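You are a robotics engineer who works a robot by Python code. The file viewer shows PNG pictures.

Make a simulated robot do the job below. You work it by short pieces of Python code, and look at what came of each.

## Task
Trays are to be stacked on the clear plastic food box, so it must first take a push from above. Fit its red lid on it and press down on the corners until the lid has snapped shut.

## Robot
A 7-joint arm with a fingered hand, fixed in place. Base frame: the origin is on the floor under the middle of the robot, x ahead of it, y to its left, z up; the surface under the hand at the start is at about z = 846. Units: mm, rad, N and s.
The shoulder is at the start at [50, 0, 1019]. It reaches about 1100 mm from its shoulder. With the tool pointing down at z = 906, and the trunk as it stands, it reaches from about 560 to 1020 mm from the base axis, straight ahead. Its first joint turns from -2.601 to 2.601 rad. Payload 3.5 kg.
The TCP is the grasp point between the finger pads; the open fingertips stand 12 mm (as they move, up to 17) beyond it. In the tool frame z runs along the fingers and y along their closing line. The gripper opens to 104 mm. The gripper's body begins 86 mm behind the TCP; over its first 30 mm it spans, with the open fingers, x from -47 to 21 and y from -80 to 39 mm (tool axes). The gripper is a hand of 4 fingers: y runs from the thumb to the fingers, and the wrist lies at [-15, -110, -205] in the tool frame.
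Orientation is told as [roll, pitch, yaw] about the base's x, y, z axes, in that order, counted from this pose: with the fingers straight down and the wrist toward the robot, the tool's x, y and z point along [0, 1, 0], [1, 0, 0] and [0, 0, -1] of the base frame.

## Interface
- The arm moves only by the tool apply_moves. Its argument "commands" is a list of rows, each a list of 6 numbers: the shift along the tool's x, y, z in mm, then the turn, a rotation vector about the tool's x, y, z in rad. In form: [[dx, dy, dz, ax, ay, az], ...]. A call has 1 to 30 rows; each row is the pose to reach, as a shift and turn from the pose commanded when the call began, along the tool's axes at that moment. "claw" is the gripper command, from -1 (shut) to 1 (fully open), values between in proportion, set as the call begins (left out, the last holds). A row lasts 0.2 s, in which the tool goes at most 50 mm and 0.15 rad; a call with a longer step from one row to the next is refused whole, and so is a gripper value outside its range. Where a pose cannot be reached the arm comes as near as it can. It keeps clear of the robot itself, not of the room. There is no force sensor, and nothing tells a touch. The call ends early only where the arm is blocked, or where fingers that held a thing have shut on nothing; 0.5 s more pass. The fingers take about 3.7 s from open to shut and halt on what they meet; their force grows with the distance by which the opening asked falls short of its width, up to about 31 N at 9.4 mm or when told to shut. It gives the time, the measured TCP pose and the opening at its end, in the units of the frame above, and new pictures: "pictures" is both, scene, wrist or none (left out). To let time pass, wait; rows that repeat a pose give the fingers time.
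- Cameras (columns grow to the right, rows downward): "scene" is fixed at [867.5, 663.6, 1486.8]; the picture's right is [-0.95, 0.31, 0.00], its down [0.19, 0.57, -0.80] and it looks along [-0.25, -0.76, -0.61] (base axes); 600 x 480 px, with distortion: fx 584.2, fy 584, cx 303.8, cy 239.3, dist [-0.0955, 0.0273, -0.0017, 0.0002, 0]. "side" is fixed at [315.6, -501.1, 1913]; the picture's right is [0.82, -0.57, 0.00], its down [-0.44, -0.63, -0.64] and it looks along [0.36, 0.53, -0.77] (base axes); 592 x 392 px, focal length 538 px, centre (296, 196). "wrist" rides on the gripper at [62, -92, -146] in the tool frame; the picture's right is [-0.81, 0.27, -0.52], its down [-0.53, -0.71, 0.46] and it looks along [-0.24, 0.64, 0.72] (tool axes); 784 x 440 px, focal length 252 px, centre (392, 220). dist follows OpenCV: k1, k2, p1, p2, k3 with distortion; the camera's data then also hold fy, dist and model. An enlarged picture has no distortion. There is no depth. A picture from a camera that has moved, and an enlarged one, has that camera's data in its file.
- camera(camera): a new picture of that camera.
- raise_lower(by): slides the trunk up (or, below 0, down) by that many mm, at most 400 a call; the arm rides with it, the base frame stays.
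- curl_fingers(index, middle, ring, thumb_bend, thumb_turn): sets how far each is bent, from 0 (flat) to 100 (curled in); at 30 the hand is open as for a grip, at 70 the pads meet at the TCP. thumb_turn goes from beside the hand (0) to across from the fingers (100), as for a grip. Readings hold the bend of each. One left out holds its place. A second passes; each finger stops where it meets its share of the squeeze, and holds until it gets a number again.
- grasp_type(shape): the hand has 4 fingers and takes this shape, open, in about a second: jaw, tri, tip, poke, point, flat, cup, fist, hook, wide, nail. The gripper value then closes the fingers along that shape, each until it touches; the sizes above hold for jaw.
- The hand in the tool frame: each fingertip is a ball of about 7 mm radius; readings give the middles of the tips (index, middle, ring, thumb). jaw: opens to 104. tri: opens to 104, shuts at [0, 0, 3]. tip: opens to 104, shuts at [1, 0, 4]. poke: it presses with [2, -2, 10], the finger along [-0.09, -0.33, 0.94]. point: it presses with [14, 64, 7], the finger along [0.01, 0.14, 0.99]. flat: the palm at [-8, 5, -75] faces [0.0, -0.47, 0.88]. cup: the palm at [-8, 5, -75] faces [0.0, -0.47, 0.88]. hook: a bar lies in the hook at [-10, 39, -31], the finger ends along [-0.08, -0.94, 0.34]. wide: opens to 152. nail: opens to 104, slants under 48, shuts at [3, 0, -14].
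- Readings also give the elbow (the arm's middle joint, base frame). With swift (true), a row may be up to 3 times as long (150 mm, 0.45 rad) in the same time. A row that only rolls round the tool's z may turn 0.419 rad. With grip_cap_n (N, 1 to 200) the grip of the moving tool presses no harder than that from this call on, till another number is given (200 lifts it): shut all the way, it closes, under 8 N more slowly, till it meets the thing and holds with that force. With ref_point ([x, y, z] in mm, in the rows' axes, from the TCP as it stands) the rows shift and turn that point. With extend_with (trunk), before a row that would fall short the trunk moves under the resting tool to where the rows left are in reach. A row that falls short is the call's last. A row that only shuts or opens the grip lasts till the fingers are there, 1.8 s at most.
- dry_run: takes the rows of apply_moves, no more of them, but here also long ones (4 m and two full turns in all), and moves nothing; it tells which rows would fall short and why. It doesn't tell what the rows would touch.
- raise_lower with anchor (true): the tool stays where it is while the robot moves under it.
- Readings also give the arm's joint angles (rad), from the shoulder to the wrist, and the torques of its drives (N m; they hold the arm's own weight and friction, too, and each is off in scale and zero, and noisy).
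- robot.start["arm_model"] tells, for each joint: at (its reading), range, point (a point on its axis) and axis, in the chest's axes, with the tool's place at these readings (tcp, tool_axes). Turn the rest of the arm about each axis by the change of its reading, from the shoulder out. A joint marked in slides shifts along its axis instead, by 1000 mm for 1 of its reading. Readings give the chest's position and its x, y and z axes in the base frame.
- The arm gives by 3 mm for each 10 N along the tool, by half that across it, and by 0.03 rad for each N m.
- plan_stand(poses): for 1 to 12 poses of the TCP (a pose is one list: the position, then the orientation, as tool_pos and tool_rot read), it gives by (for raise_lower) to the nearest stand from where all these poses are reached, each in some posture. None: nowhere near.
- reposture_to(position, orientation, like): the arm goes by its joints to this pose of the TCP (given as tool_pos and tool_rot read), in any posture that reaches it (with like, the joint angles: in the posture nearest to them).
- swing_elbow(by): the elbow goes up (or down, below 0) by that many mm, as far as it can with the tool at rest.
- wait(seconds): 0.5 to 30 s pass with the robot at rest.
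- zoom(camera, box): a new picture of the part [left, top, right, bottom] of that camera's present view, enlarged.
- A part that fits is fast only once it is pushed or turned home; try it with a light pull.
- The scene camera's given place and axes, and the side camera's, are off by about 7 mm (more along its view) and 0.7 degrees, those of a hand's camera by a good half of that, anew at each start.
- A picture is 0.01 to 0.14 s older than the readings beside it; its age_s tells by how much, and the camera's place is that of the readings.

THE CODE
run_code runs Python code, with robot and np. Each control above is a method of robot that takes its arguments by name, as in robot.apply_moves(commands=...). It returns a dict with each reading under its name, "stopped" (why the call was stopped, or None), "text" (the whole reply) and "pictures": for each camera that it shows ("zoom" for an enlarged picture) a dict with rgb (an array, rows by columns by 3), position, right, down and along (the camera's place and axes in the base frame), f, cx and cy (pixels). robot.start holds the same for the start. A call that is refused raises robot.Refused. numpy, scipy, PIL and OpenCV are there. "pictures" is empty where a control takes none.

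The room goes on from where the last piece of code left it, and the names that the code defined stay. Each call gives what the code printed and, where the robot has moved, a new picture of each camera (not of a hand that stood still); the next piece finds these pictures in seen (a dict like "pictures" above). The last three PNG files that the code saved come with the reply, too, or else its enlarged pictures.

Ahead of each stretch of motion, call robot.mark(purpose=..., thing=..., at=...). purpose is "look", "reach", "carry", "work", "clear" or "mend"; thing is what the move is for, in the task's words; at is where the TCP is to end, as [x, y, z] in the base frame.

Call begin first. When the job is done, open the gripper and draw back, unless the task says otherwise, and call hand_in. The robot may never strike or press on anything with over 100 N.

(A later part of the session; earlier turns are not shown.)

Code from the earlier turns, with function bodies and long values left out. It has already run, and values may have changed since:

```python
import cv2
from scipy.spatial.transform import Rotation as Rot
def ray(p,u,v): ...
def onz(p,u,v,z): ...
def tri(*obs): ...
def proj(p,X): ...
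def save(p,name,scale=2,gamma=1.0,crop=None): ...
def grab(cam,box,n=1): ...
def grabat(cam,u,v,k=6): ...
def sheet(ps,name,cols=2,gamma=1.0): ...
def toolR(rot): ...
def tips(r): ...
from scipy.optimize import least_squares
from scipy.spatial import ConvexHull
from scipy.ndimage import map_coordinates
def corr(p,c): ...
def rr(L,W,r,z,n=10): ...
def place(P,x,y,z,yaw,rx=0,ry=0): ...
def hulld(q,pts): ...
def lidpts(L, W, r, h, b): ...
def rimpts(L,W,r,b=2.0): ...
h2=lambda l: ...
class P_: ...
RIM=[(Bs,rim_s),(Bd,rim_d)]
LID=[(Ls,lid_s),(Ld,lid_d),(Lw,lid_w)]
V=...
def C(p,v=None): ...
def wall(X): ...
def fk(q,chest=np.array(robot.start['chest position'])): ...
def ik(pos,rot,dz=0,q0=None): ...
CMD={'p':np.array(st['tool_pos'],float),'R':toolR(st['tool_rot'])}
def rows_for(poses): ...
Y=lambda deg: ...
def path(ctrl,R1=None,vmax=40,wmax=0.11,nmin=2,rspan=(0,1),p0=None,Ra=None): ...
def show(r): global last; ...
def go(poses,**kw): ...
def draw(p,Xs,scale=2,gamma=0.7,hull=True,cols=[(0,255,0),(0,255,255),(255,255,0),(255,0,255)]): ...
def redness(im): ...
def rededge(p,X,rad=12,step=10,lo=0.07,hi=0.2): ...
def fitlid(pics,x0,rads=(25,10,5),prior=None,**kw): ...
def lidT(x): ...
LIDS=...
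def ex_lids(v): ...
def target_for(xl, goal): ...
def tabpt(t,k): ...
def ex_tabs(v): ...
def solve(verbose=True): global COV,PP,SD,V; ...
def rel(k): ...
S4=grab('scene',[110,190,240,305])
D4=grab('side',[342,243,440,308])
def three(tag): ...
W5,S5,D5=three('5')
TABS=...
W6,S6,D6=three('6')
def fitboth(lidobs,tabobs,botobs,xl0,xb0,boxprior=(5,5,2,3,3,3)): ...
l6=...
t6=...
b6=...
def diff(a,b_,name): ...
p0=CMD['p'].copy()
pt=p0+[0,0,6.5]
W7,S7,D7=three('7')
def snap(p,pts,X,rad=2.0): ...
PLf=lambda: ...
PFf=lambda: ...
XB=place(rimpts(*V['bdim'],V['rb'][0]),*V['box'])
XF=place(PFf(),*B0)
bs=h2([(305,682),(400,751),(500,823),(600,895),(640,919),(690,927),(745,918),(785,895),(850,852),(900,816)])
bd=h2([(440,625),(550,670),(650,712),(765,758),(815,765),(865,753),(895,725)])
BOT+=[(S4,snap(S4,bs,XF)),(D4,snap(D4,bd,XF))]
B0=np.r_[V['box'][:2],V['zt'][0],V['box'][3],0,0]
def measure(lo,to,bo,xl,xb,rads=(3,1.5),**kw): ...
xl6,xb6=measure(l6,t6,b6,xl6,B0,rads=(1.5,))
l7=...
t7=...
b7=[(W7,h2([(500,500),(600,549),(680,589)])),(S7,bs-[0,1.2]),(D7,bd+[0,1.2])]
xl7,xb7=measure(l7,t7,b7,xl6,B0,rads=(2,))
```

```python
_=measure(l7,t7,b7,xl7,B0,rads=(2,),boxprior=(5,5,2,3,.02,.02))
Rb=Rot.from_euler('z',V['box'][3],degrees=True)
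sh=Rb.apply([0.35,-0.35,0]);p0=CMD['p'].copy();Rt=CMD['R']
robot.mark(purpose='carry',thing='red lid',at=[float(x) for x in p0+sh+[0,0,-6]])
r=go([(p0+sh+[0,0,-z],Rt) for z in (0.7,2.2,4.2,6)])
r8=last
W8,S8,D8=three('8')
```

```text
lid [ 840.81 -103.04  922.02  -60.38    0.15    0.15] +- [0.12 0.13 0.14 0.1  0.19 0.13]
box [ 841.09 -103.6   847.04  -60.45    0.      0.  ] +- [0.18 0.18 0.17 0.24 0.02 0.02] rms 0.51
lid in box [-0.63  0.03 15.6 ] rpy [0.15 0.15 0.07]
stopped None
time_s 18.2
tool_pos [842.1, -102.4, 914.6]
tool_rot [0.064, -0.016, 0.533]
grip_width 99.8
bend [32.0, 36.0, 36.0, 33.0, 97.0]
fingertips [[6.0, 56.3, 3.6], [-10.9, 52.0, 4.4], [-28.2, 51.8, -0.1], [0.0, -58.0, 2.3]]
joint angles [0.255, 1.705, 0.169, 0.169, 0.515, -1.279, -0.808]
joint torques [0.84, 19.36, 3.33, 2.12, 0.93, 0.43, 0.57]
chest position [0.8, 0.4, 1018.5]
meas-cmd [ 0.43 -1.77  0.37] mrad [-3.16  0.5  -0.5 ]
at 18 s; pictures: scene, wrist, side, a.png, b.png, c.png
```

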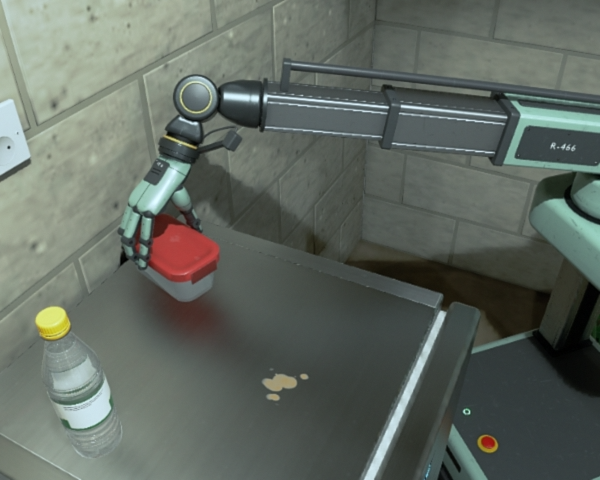

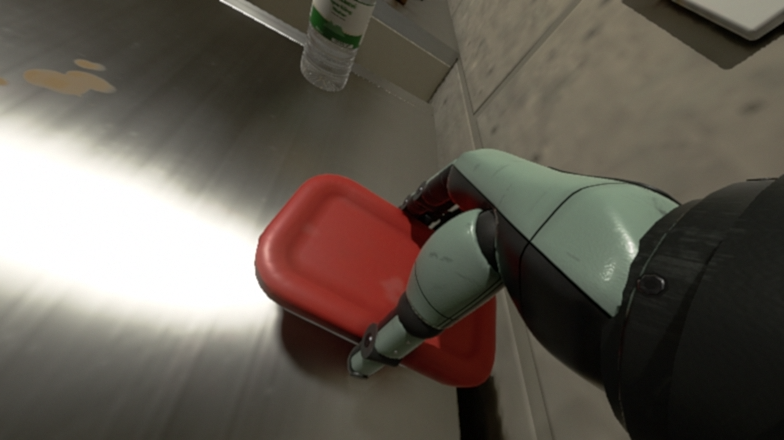

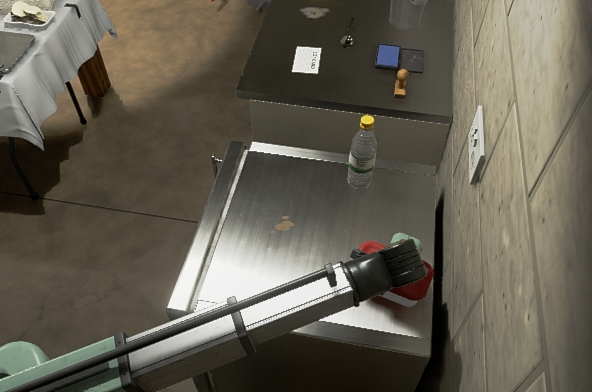

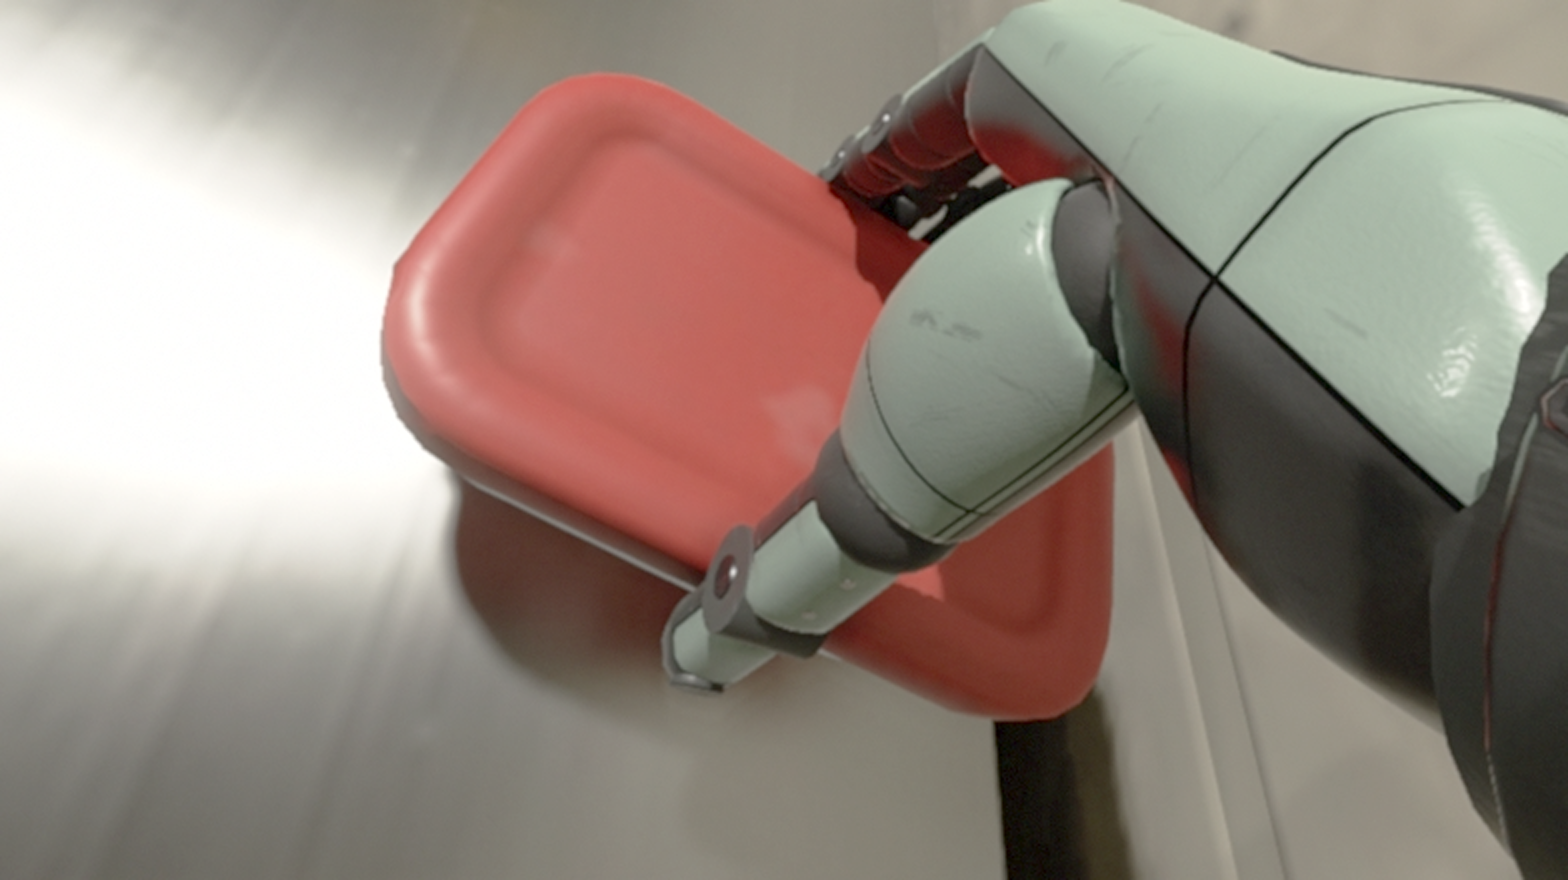

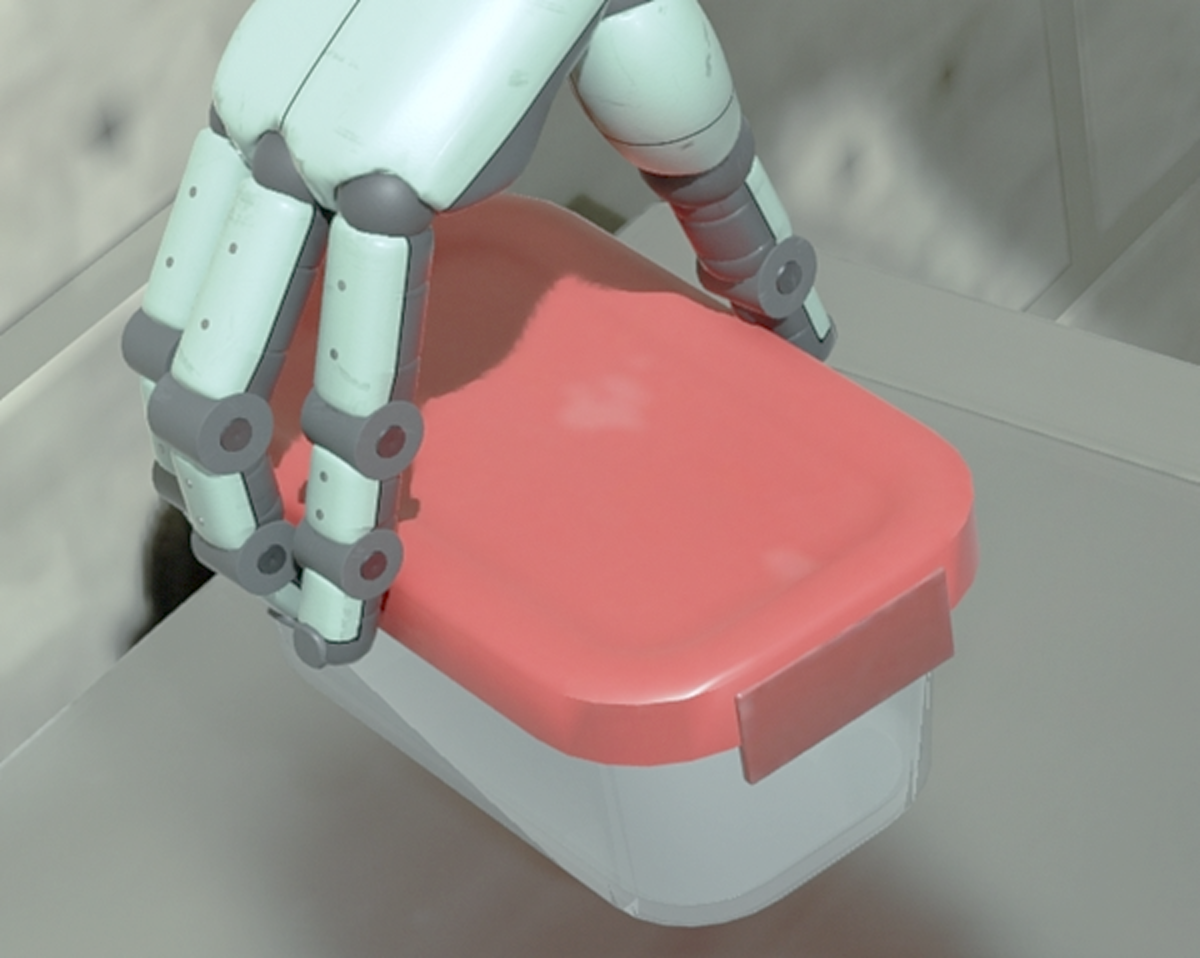

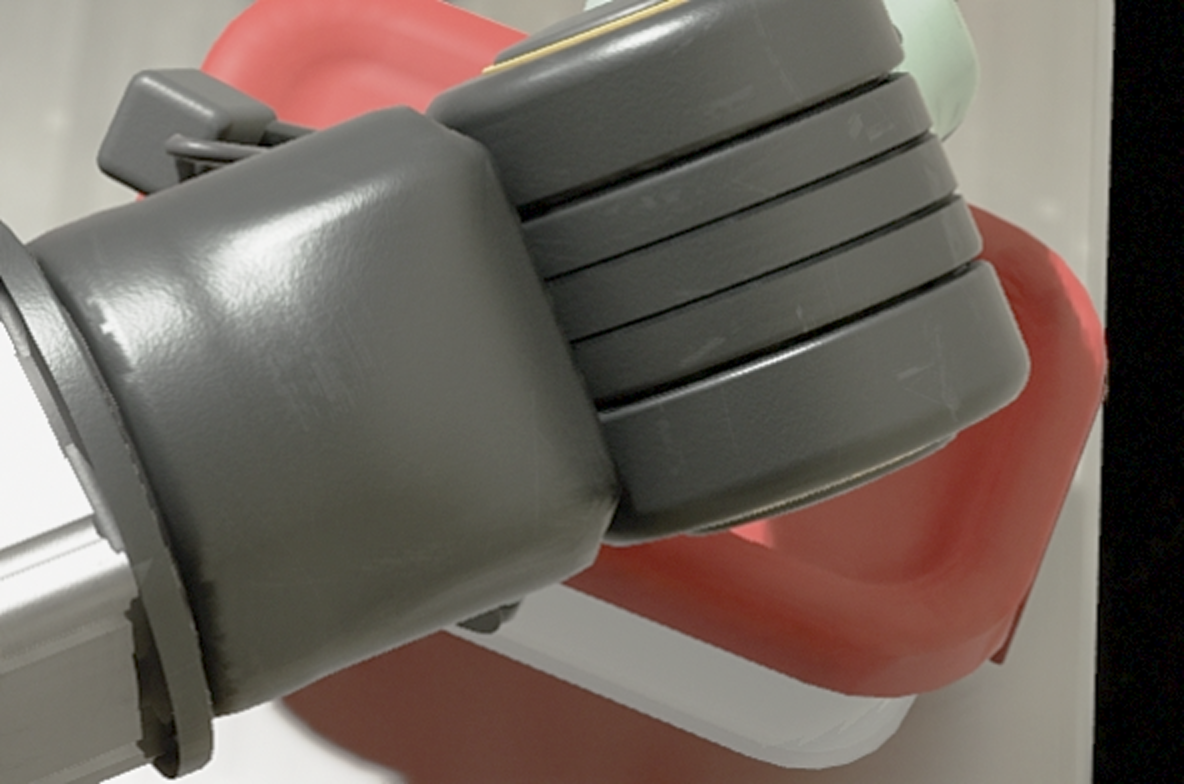

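```python
l8=[(W8,l7[0][1]),(S8,l7[1][1]+[.3,9]),(D8,l7[2][1]+[-1.3,7.5])]
t8=[(S8,(-1,1,0),370.5,349),(S8,(-1,1,1),376.5,391.5),(S8,(-1,-1,0),472,284.5),(S8,(-1,-1,1),477.5,326.5),(D8,(1,-1,1),501,332)]
b8=[(W8,h2([(500,498),(600,546),(680,585)])),(S8,bs-[0,.5]),(D8,bd[1:]+[0,1.5])]
xl8,xb8=measure(l8,t8,b8,xl7-[0,0,5.5,0,0,0],B0,rads=(2,),boxprior=(5,5,2,3,.02,.02))
p0=CMD['p'].copy()
robot.mark(purpose='carry',thing='red lid',at=[float(x) for x in p0+[0,0,-4]])
r=go([(p0+[0,0,-z],Rt) for z in (2,4)])
r9=last
W9,S9,D9=three('9')
```

```text
lid [ 841.01 -103.6   917.39  -60.36    0.14    0.26] +- [0.11 0.12 0.14 0.1  0.19 0.13]
box [ 841.19 -103.64  846.71  -60.33   -0.     -0.  ] +- [0.18 0.18 0.15 0.23 0.02 0.02] rms 0.4
lid in box [-0.12 -0.13 11.3 ] rpy [ 0.14  0.26 -0.03]
stopped None
time_s 18.8
tool_pos [840.6, -102.3, 910.7]
tool_rot [0.064, -0.014, 0.533]
grip_width 99.8
bend [32.0, 36.0, 36.0, 33.0, 97.0]
fingertips [[6.0, 56.3, 3.6], [-10.9, 52.0, 4.4], [-28.2, 51.8, -0.1], [0.0, -58.0, 2.3]]
joint angles [0.255, 1.7, 0.169, 0.169, 0.515, -1.276, -0.812]
joint torques [0.95, 19.37, 3.13, 2.13, 0.97, 0.45, 0.53]
chest position [0.8, 0.4, 1018.5]
meas-cmd [-1.07 -1.67  0.47] mrad [-4.18  2.22 -0.5 ]
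at 19 s; pictures: scene, wrist, side, a.png, b.png, c.png
```

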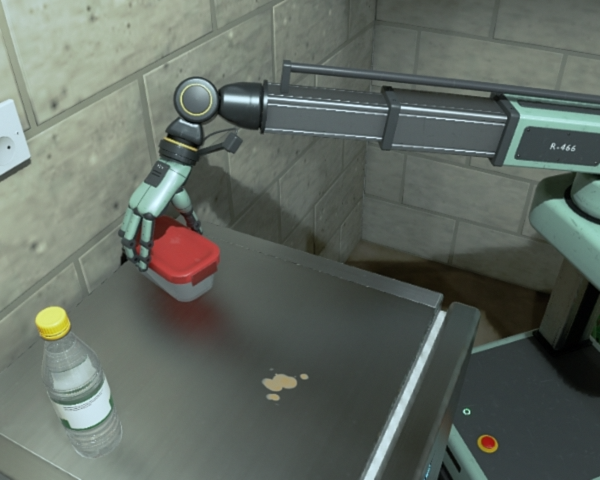

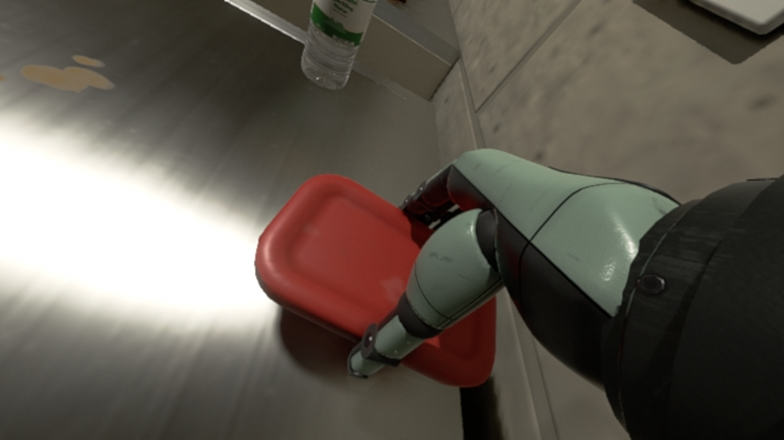

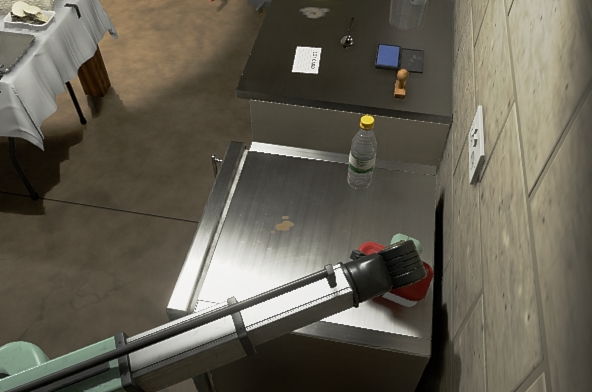

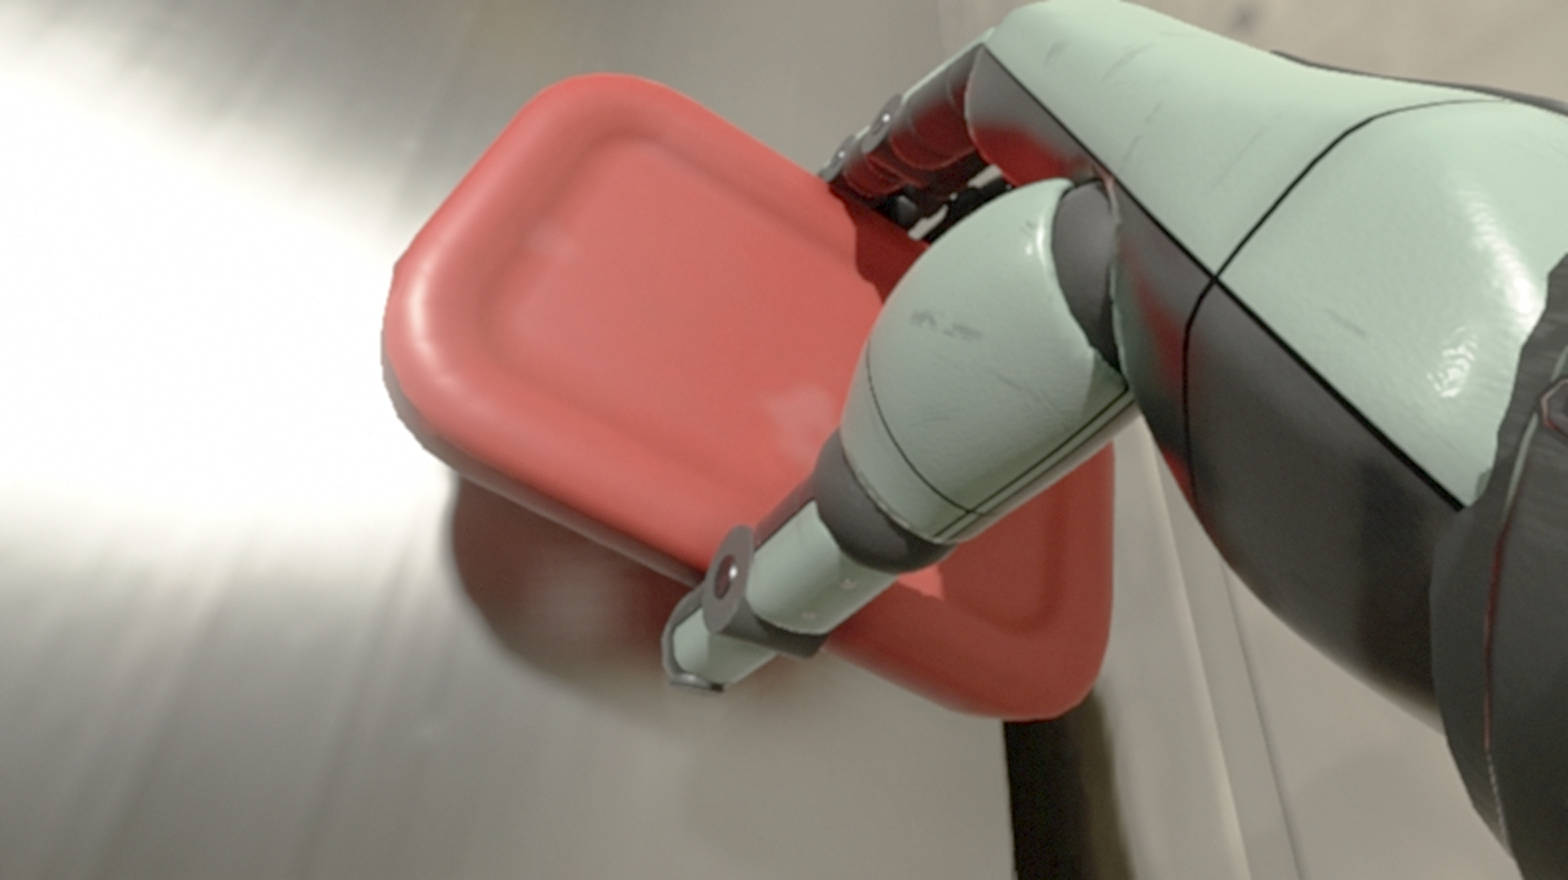

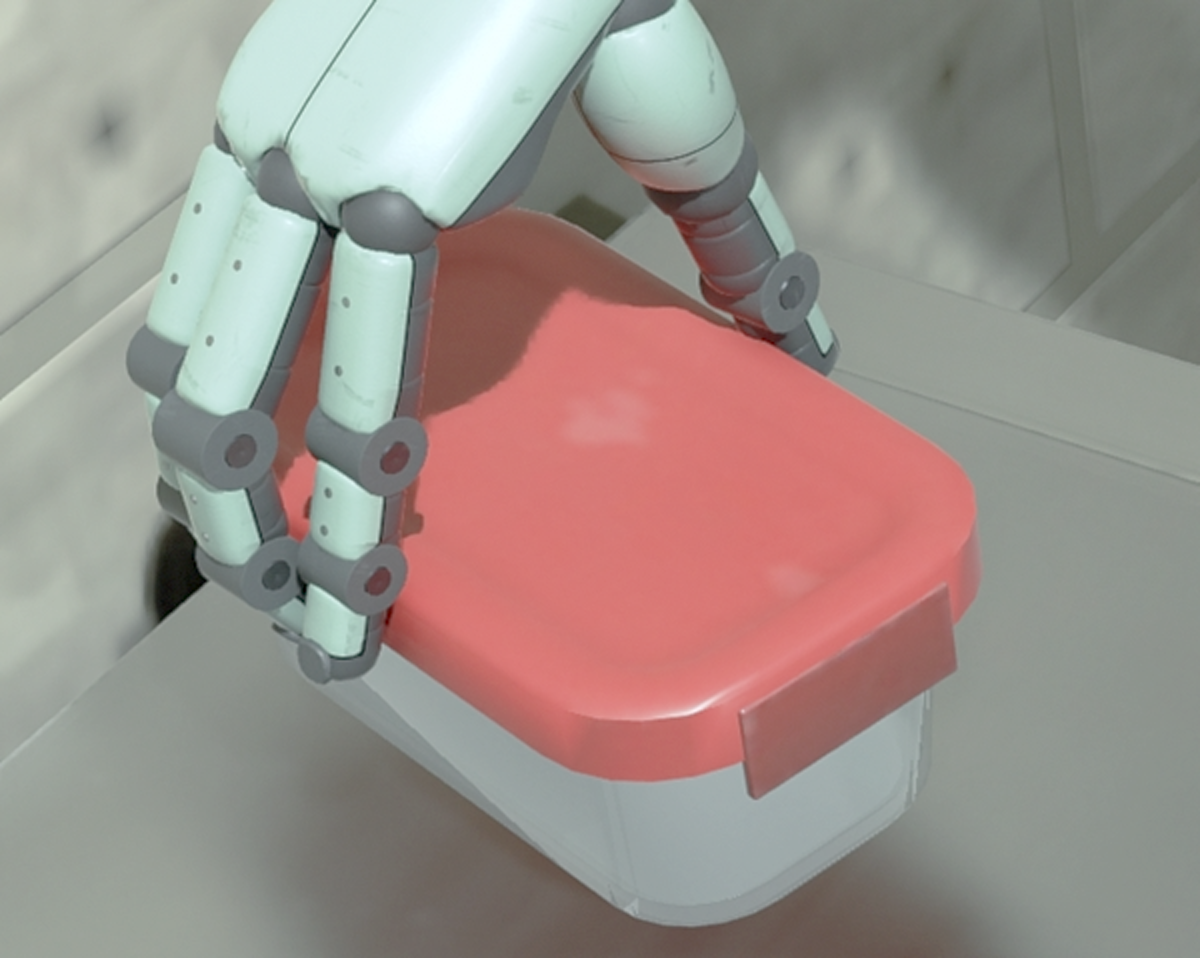

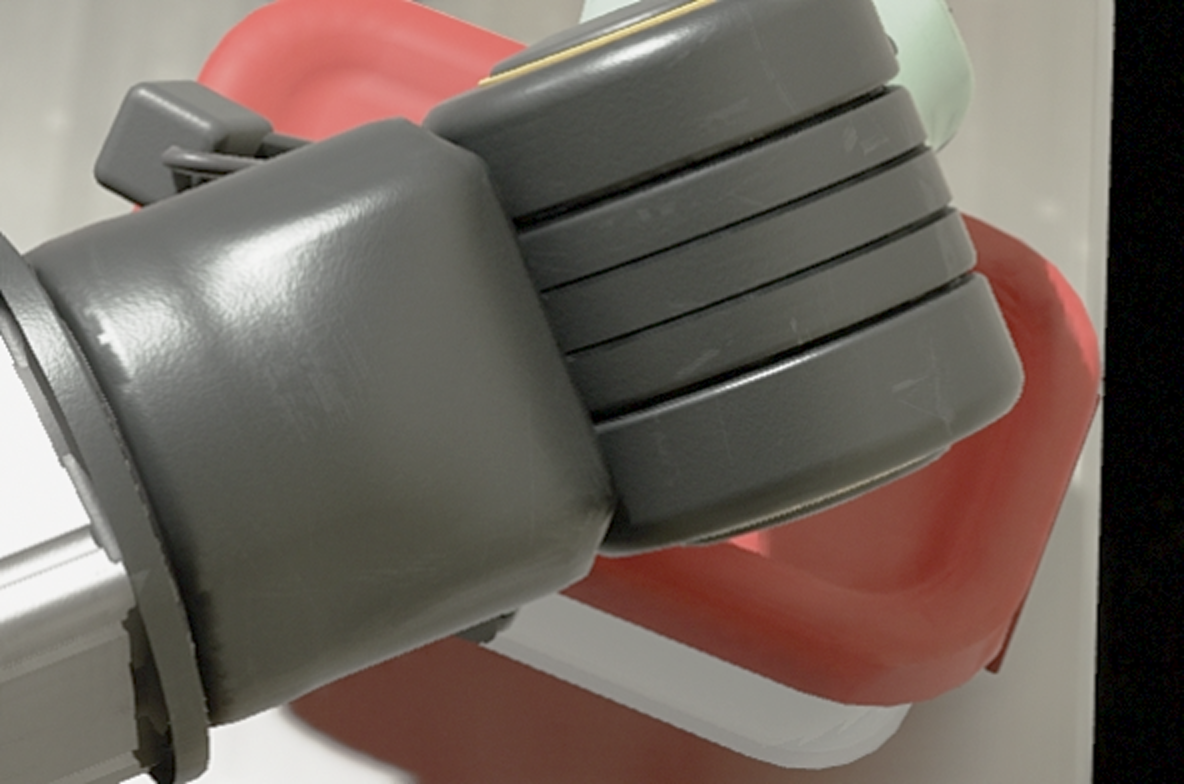

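```python
l9=[(W9,l7[0][1]),(S9,l7[1][1]+[2,16.5]),(D9,l7[2][1]+[-3,12.7])]
t9=[(S9,(-1,1,0),371.5,356.5),(S9,(-1,1,1),377.5,399.5),(S9,(-1,-1,0),473.5,291.5),(S9,(-1,-1,1),479,333.5),(D9,(1,-1,1),499,337)]
b9=[(S9,bs-[0,.5]),(D9,bd[1:]+[0,1.5])]
xl9,xb9=measure(l9,t9,b9,xl8-[0,0,4,0,0,0],B0,rads=(2,),boxprior=(5,5,2,3,.02,.02))
p0=CMD['p'].copy()
robot.mark(purpose='carry',thing='red lid',at=[float(x) for x in p0+[0,0,-3.5]])
r=go([(p0+[0,0,-z],Rt) for z in (2,3.5)])
r10=last
W10,S10,D10=three('10')
import os;os.remove('a.png')
```

```text
lid [ 840.96 -103.41  913.86  -60.31    0.07    0.23] +- [0.12 0.13 0.14 0.1  0.19 0.13]
box [ 841.29 -103.61  846.71  -60.36    0.     -0.  ] +- [0.19 0.18 0.15 0.25 0.02 0.02] rms 0.55
lid in box [-0.34 -0.2   7.78] rpy [0.07 0.23 0.05]
stopped None
time_s 19.5
tool_pos [840.4, -102.4, 910.2]
tool_rot [0.064, -0.016, 0.533]
grip_width 99.9
bend [32.0, 36.0, 36.0, 33.0, 97.0]
fingertips [[6.0, 56.3, 3.6], [-10.9, 52.0, 4.4], [-28.2, 51.8, -0.1], [0.0, -58.0, 2.3]]
joint angles [0.255, 1.698, 0.169, 0.169, 0.517, -1.274, -0.812]
joint torques [1.64, 15.72, 1.75, 1.16, 0.44, -0.01, 0.45]
chest position [0.5, 0.4, 1018.6]
meas-cmd [-1.27 -1.77  3.47] mrad [-3.16  0.5  -0.5 ]
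at 20 s; pictures: scene, wrist, side, b.png, c.png
```

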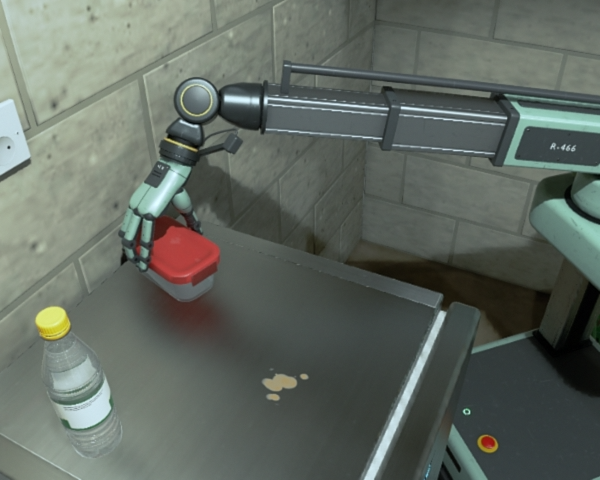

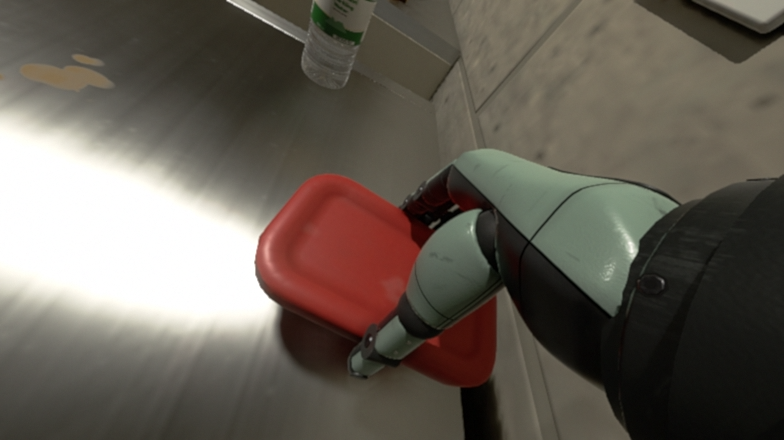

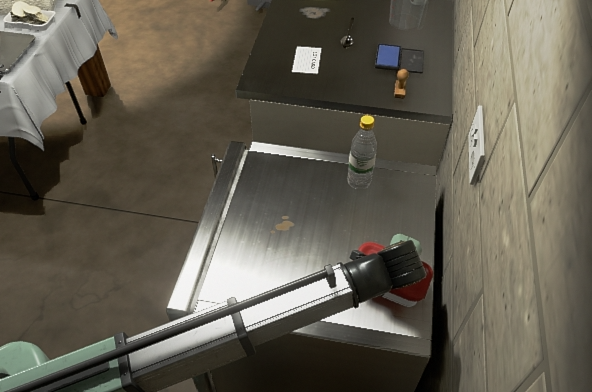

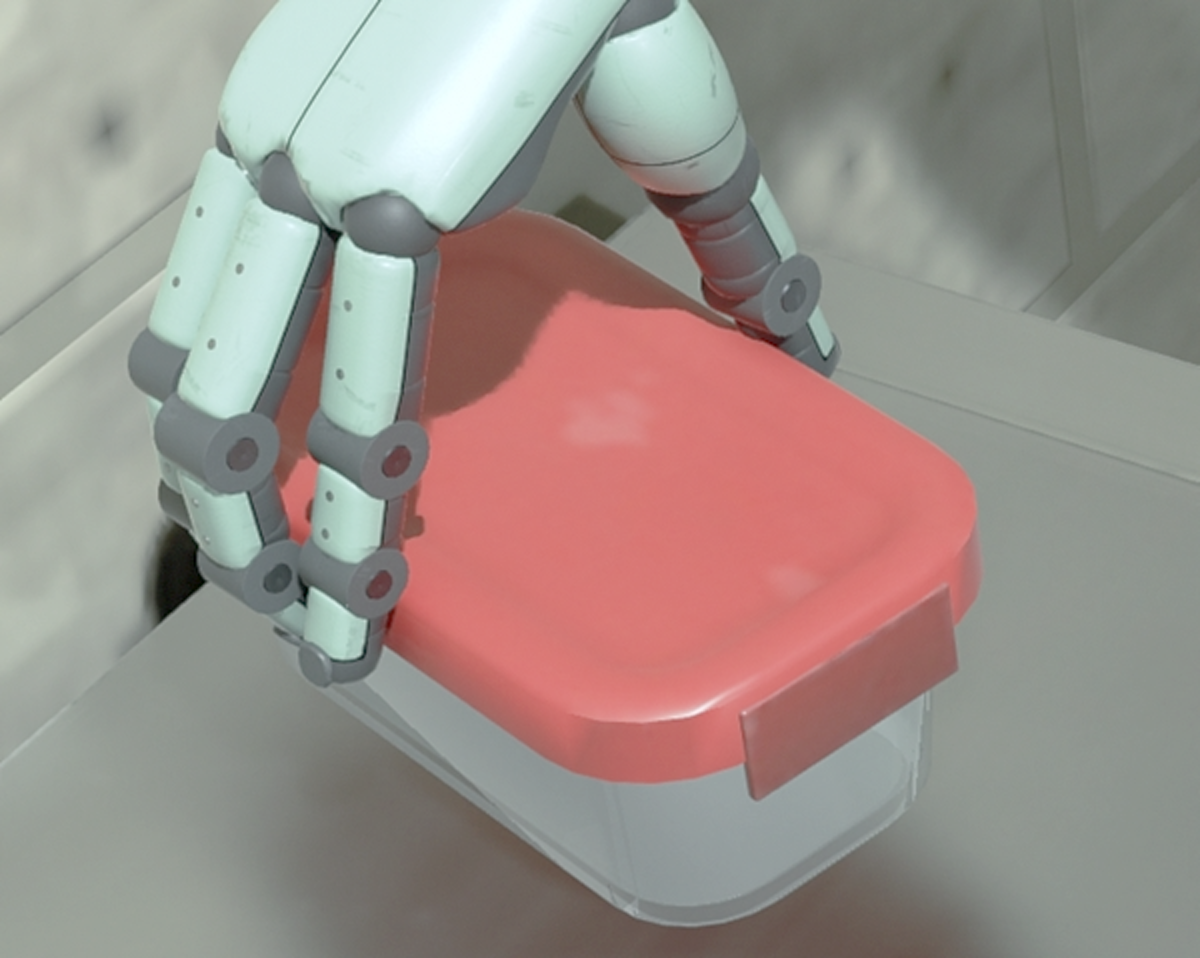

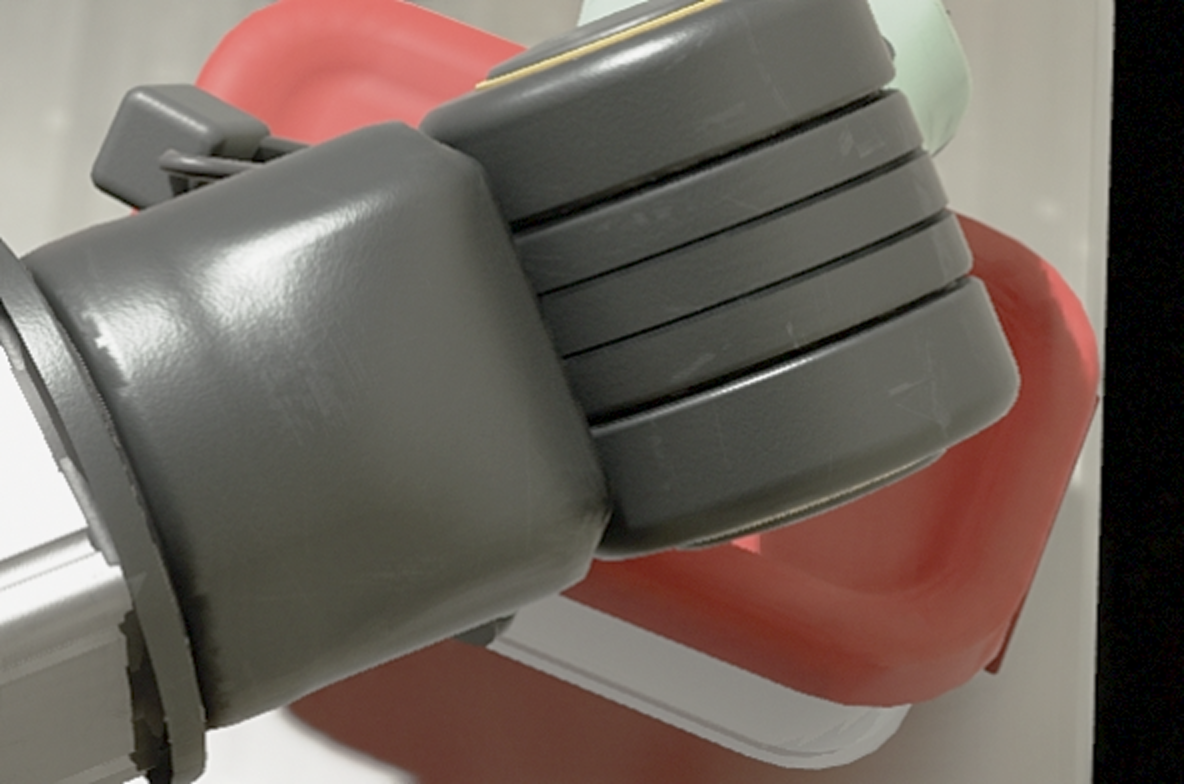

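```python
l10=[(W10,l7[0][1]),(S10,l7[1][1]+[2.3,17]),(D10,l7[2][1]+[-3.3,13])]
t10=[(S10,(-1,1,0),372,357),(S10,(-1,1,1),378,400),(S10,(-1,-1,0),474,292),(S10,(-1,-1,1),479.5,334),(D10,(1,-1,1),498.5,337)]
b10=[(S10,bs-[0,.5]),(D10,bd[1:]+[0,1.5])]
xl10,xb10=measure(l10,t10,b10,xl9,B0,rads=(2,),boxprior=(5,5,2,3,.02,.02))
fd=np.array([-0.09,-0.33,0.94]);fd/=np.linalg.norm(fd);ftip=np.array([2,-2,10.])
def pokeR(yaw):
    Ry_=Y(yaw);v=Ry_@fd;ax=np.cross(v,[0,0,-1.]);return Rot.from_rotvec(ax/np.linalg.norm(ax)*np.arccos(-v[2])).as_matrix()@Ry_
Rp=pokeR(0)
CORN=[(-62,26),(-62,-26),(62,-26),(62,26)]
def cpt(i,h,xl=None):
    xl=xl10 if xl is None else xl
    return place(np.array([[*CORN[i],0.]]),xl[0],xl[1],xl10[2]+h,xl[3])[0]-Rp@ftip
hb=np.array([[x,y,z] for x in(-47,23) for y in(-55,41) for z in(-129,-20)])
for i in range(4): print(cpt(i,0),'hand-wall',wall(cpt(i,0)+hb@Rp.T).min().round(0),'wrist-wall',wall(cpt(i,0)+Rp@[-15,-110,-205]).round(0))
print(robot.dry_run(commands=rows_for([(cpt(i,h),Rp) for i in range(4) for h in (35,-20)]))['text'])
p0=CMD['p'].copy()
robot.mark(purpose='clear',thing='red lid',at=[float(x) for x in p0+[0,0,3]])
r=go([(p0+[0,0,1.5],Rt),(p0+[0,0,2.5],Rt),(p0+[0,0,3],Rt)],claw=0.62)
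```

```text
lid [ 840.92 -103.36  913.44  -60.21   -0.07    0.31] +- [0.12 0.13 0.15 0.1  0.19 0.13]
box [ 841.22 -103.57  846.78  -60.56   -0.     -0.  ] +- [0.19 0.18 0.16 0.27 0.02 0.02] rms 0.57
lid in box [-0.33 -0.16  7.28] rpy [-0.07  0.31  0.35]
[831.3  -39.56 923.32] hand-wall 130.0 wrist-wall 287.0
[786.17 -65.39 923.32] hand-wall 144.0 wrist-wall 300.0
[ 847.77 -173.01  923.32] hand-wall 24.0 wrist-wall 181.0
[ 892.9  -147.17  923.32] hand-wall 10.0 wrist-wall 167.0
every row is in reach
fingertips at the last pose, as now bent (base frame): [[947.0, -143.0, 918.0], [943.0, -160.0, 916.0], [942.0, -177.0, 918.0], [838.0, -147.0, 882.0]]
stopped None
time_s 20.7
tool_pos [841.3, -103.9, 909.8]
tool_rot [0.066, -0.016, 0.533]
grip_width 126.1
bend [24.0, 26.0, 25.0, 2.0, 100.0]
fingertips [[5.8, 69.1, -3.8], [-11.1, 66.0, -1.1], [-27.9, 66.7, -3.7], [0.7, -69.8, -4.9]]
joint angles [0.255, 1.7, 0.169, 0.169, 0.517, -1.276, -0.812]
joint torques [0.89, 20.02, 3.51, 2.52, 0.91, 0.31, 0.54]
chest position [0.8, 0.3, 1018.4]
meas-cmd [-0.37 -3.27  0.07] mrad [-1.44  1.52 -0.47]
at 21 s; pictures: scene, wrist, side
```

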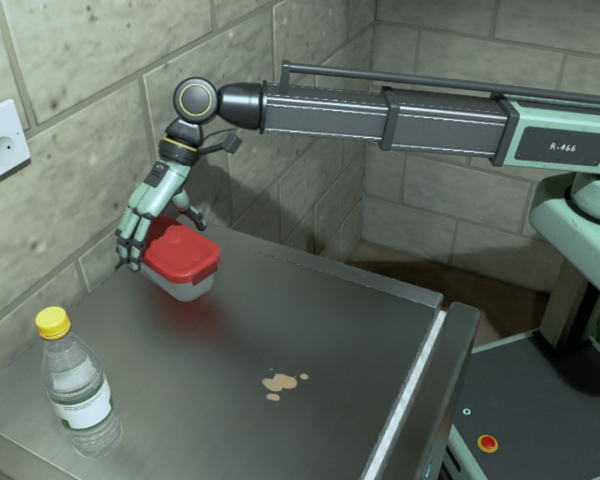

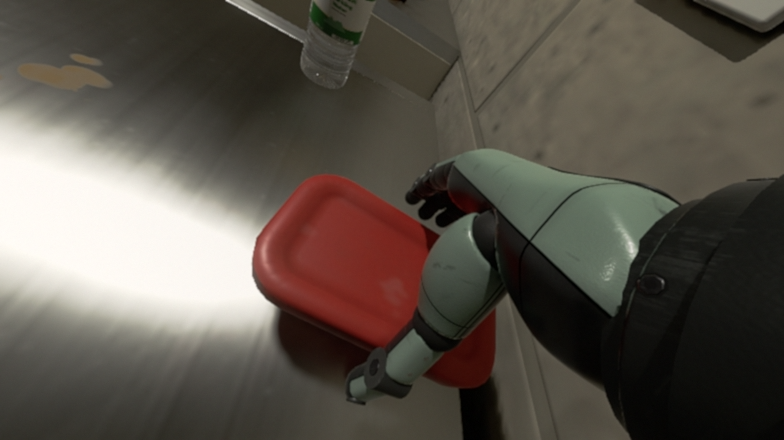

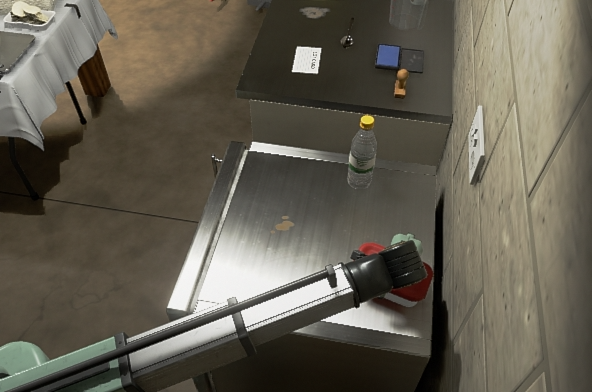

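```python
Rp=pokeR(-10)
for i in range(4): print(cpt(i,0),'hand-wall',wall(cpt(i,0)+hb@Rp.T).min().round(0))
tgt=cpt(0,36)
ps=path([CMD['p']+[0,0,50],tgt+[2,-25,4],tgt],Rp,vmax=25,wmax=.125,rspan=(.2,1))
ft=np.array(last['fingertips'])
for p,R in ps:
    T=p+ft@R.T; print(p,'lowest tip over lid',(T[:,2].min()-8-xl10[2]).round(1))
robot.mark(purpose='reach',thing='corner of the red lid',at=[float(x) for x in cpt(0,0)])
r=go(ps)
r=robot.grasp_type(shape='poke');show(r)
print(tips(r))
W11,S11,D11=three('11');os.remove('a.png')
```

```text
[830.82 -39.27 923.32] hand-wall 134.0
[785.69 -65.1  923.32] hand-wall 147.0
[ 847.29 -172.72  923.32] hand-wall 27.0
[ 892.42 -146.89  923.32] hand-wall 14.0
[ 841.66 -100.58  912.9 ] lowest tip over lid -7.0
[ 841.58 -100.24  918.38] lowest tip over lid -1.5
[841.31 -99.13 925.87] lowest tip over lid 6.0
[840.71 -96.54 934.76] lowest tip over lid 15.0
[839.6  -91.63 943.93] lowest tip over lid 21.1
[837.95 -83.99 951.78] lowest tip over lid 25.6
[836.03 -74.43 957.03] lowest tip over lid 27.5
[834.2  -64.46 959.68] lowest tip over lid 27.0
[832.73 -55.34 960.49] lowest tip over lid 25.1
[831.7  -47.83 960.31] lowest tip over lid 22.8
[831.1  -42.4  959.77] lowest tip over lid 20.8
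[830.82 -39.27 959.32] lowest tip over lid 19.5
stopped None
time_s 23.8
tool_pos [833.0, -40.9, 960.8]
tool_rot [0.097, -0.336, -0.188]
grip_width 122.9
bend [25.0, 25.0, 24.0, 0.0, 100.0]
fingertips [[6.0, 68.0, -3.1], [-10.6, 67.8, -2.0], [-27.8, 69.2, -6.0], [0.9, -69.5, -4.2]]
joint angles [0.072, 1.73, 0.108, 0.108, -0.03, -0.745, 0.143]
joint torques [0.63, 16.16, 4.41, 2.65, 0.4, 0.84, 0.55]
chest position [0.7, 0.5, 1018.5]
meas-cmd [ 2.18 -1.63  1.48] mrad [ 1.47 -0.08  3.25]
stopped None
time_s 25.4
tool_pos [832.9, -40.9, 960.7]
tool_rot [0.096, -0.336, -0.187]
grip_width 0.2
bend [68.0, 92.0, 93.0, 100.0, 94.0]
fingertips [[1.3, 5.1, 4.2], [-9.0, -3.5, -46.2], [-25.0, -7.2, -52.1], [10.4, -0.2, -38.5]]
joint angles [0.072, 1.73, 0.108, 0.108, -0.028, -0.745, 0.143]
joint torques [0.98, 16.35, 4.5, 3.54, 0.35, 0.82, 0.56]
chest position [0.6, 0.5, 1018.5]
meas-cmd [ 2.08 -1.63  1.38] mrad [0.54 0.1  3.92]
[[ 839.26  -40.38  958.55]
 [ 812.55  -50.67 1002.15]
 [ 804.64  -65.96 1005.02]
 [ 821.21  -31.91  997.75]]
at 25 s; pictures: scene, wrist, side, b.png, c.png
```

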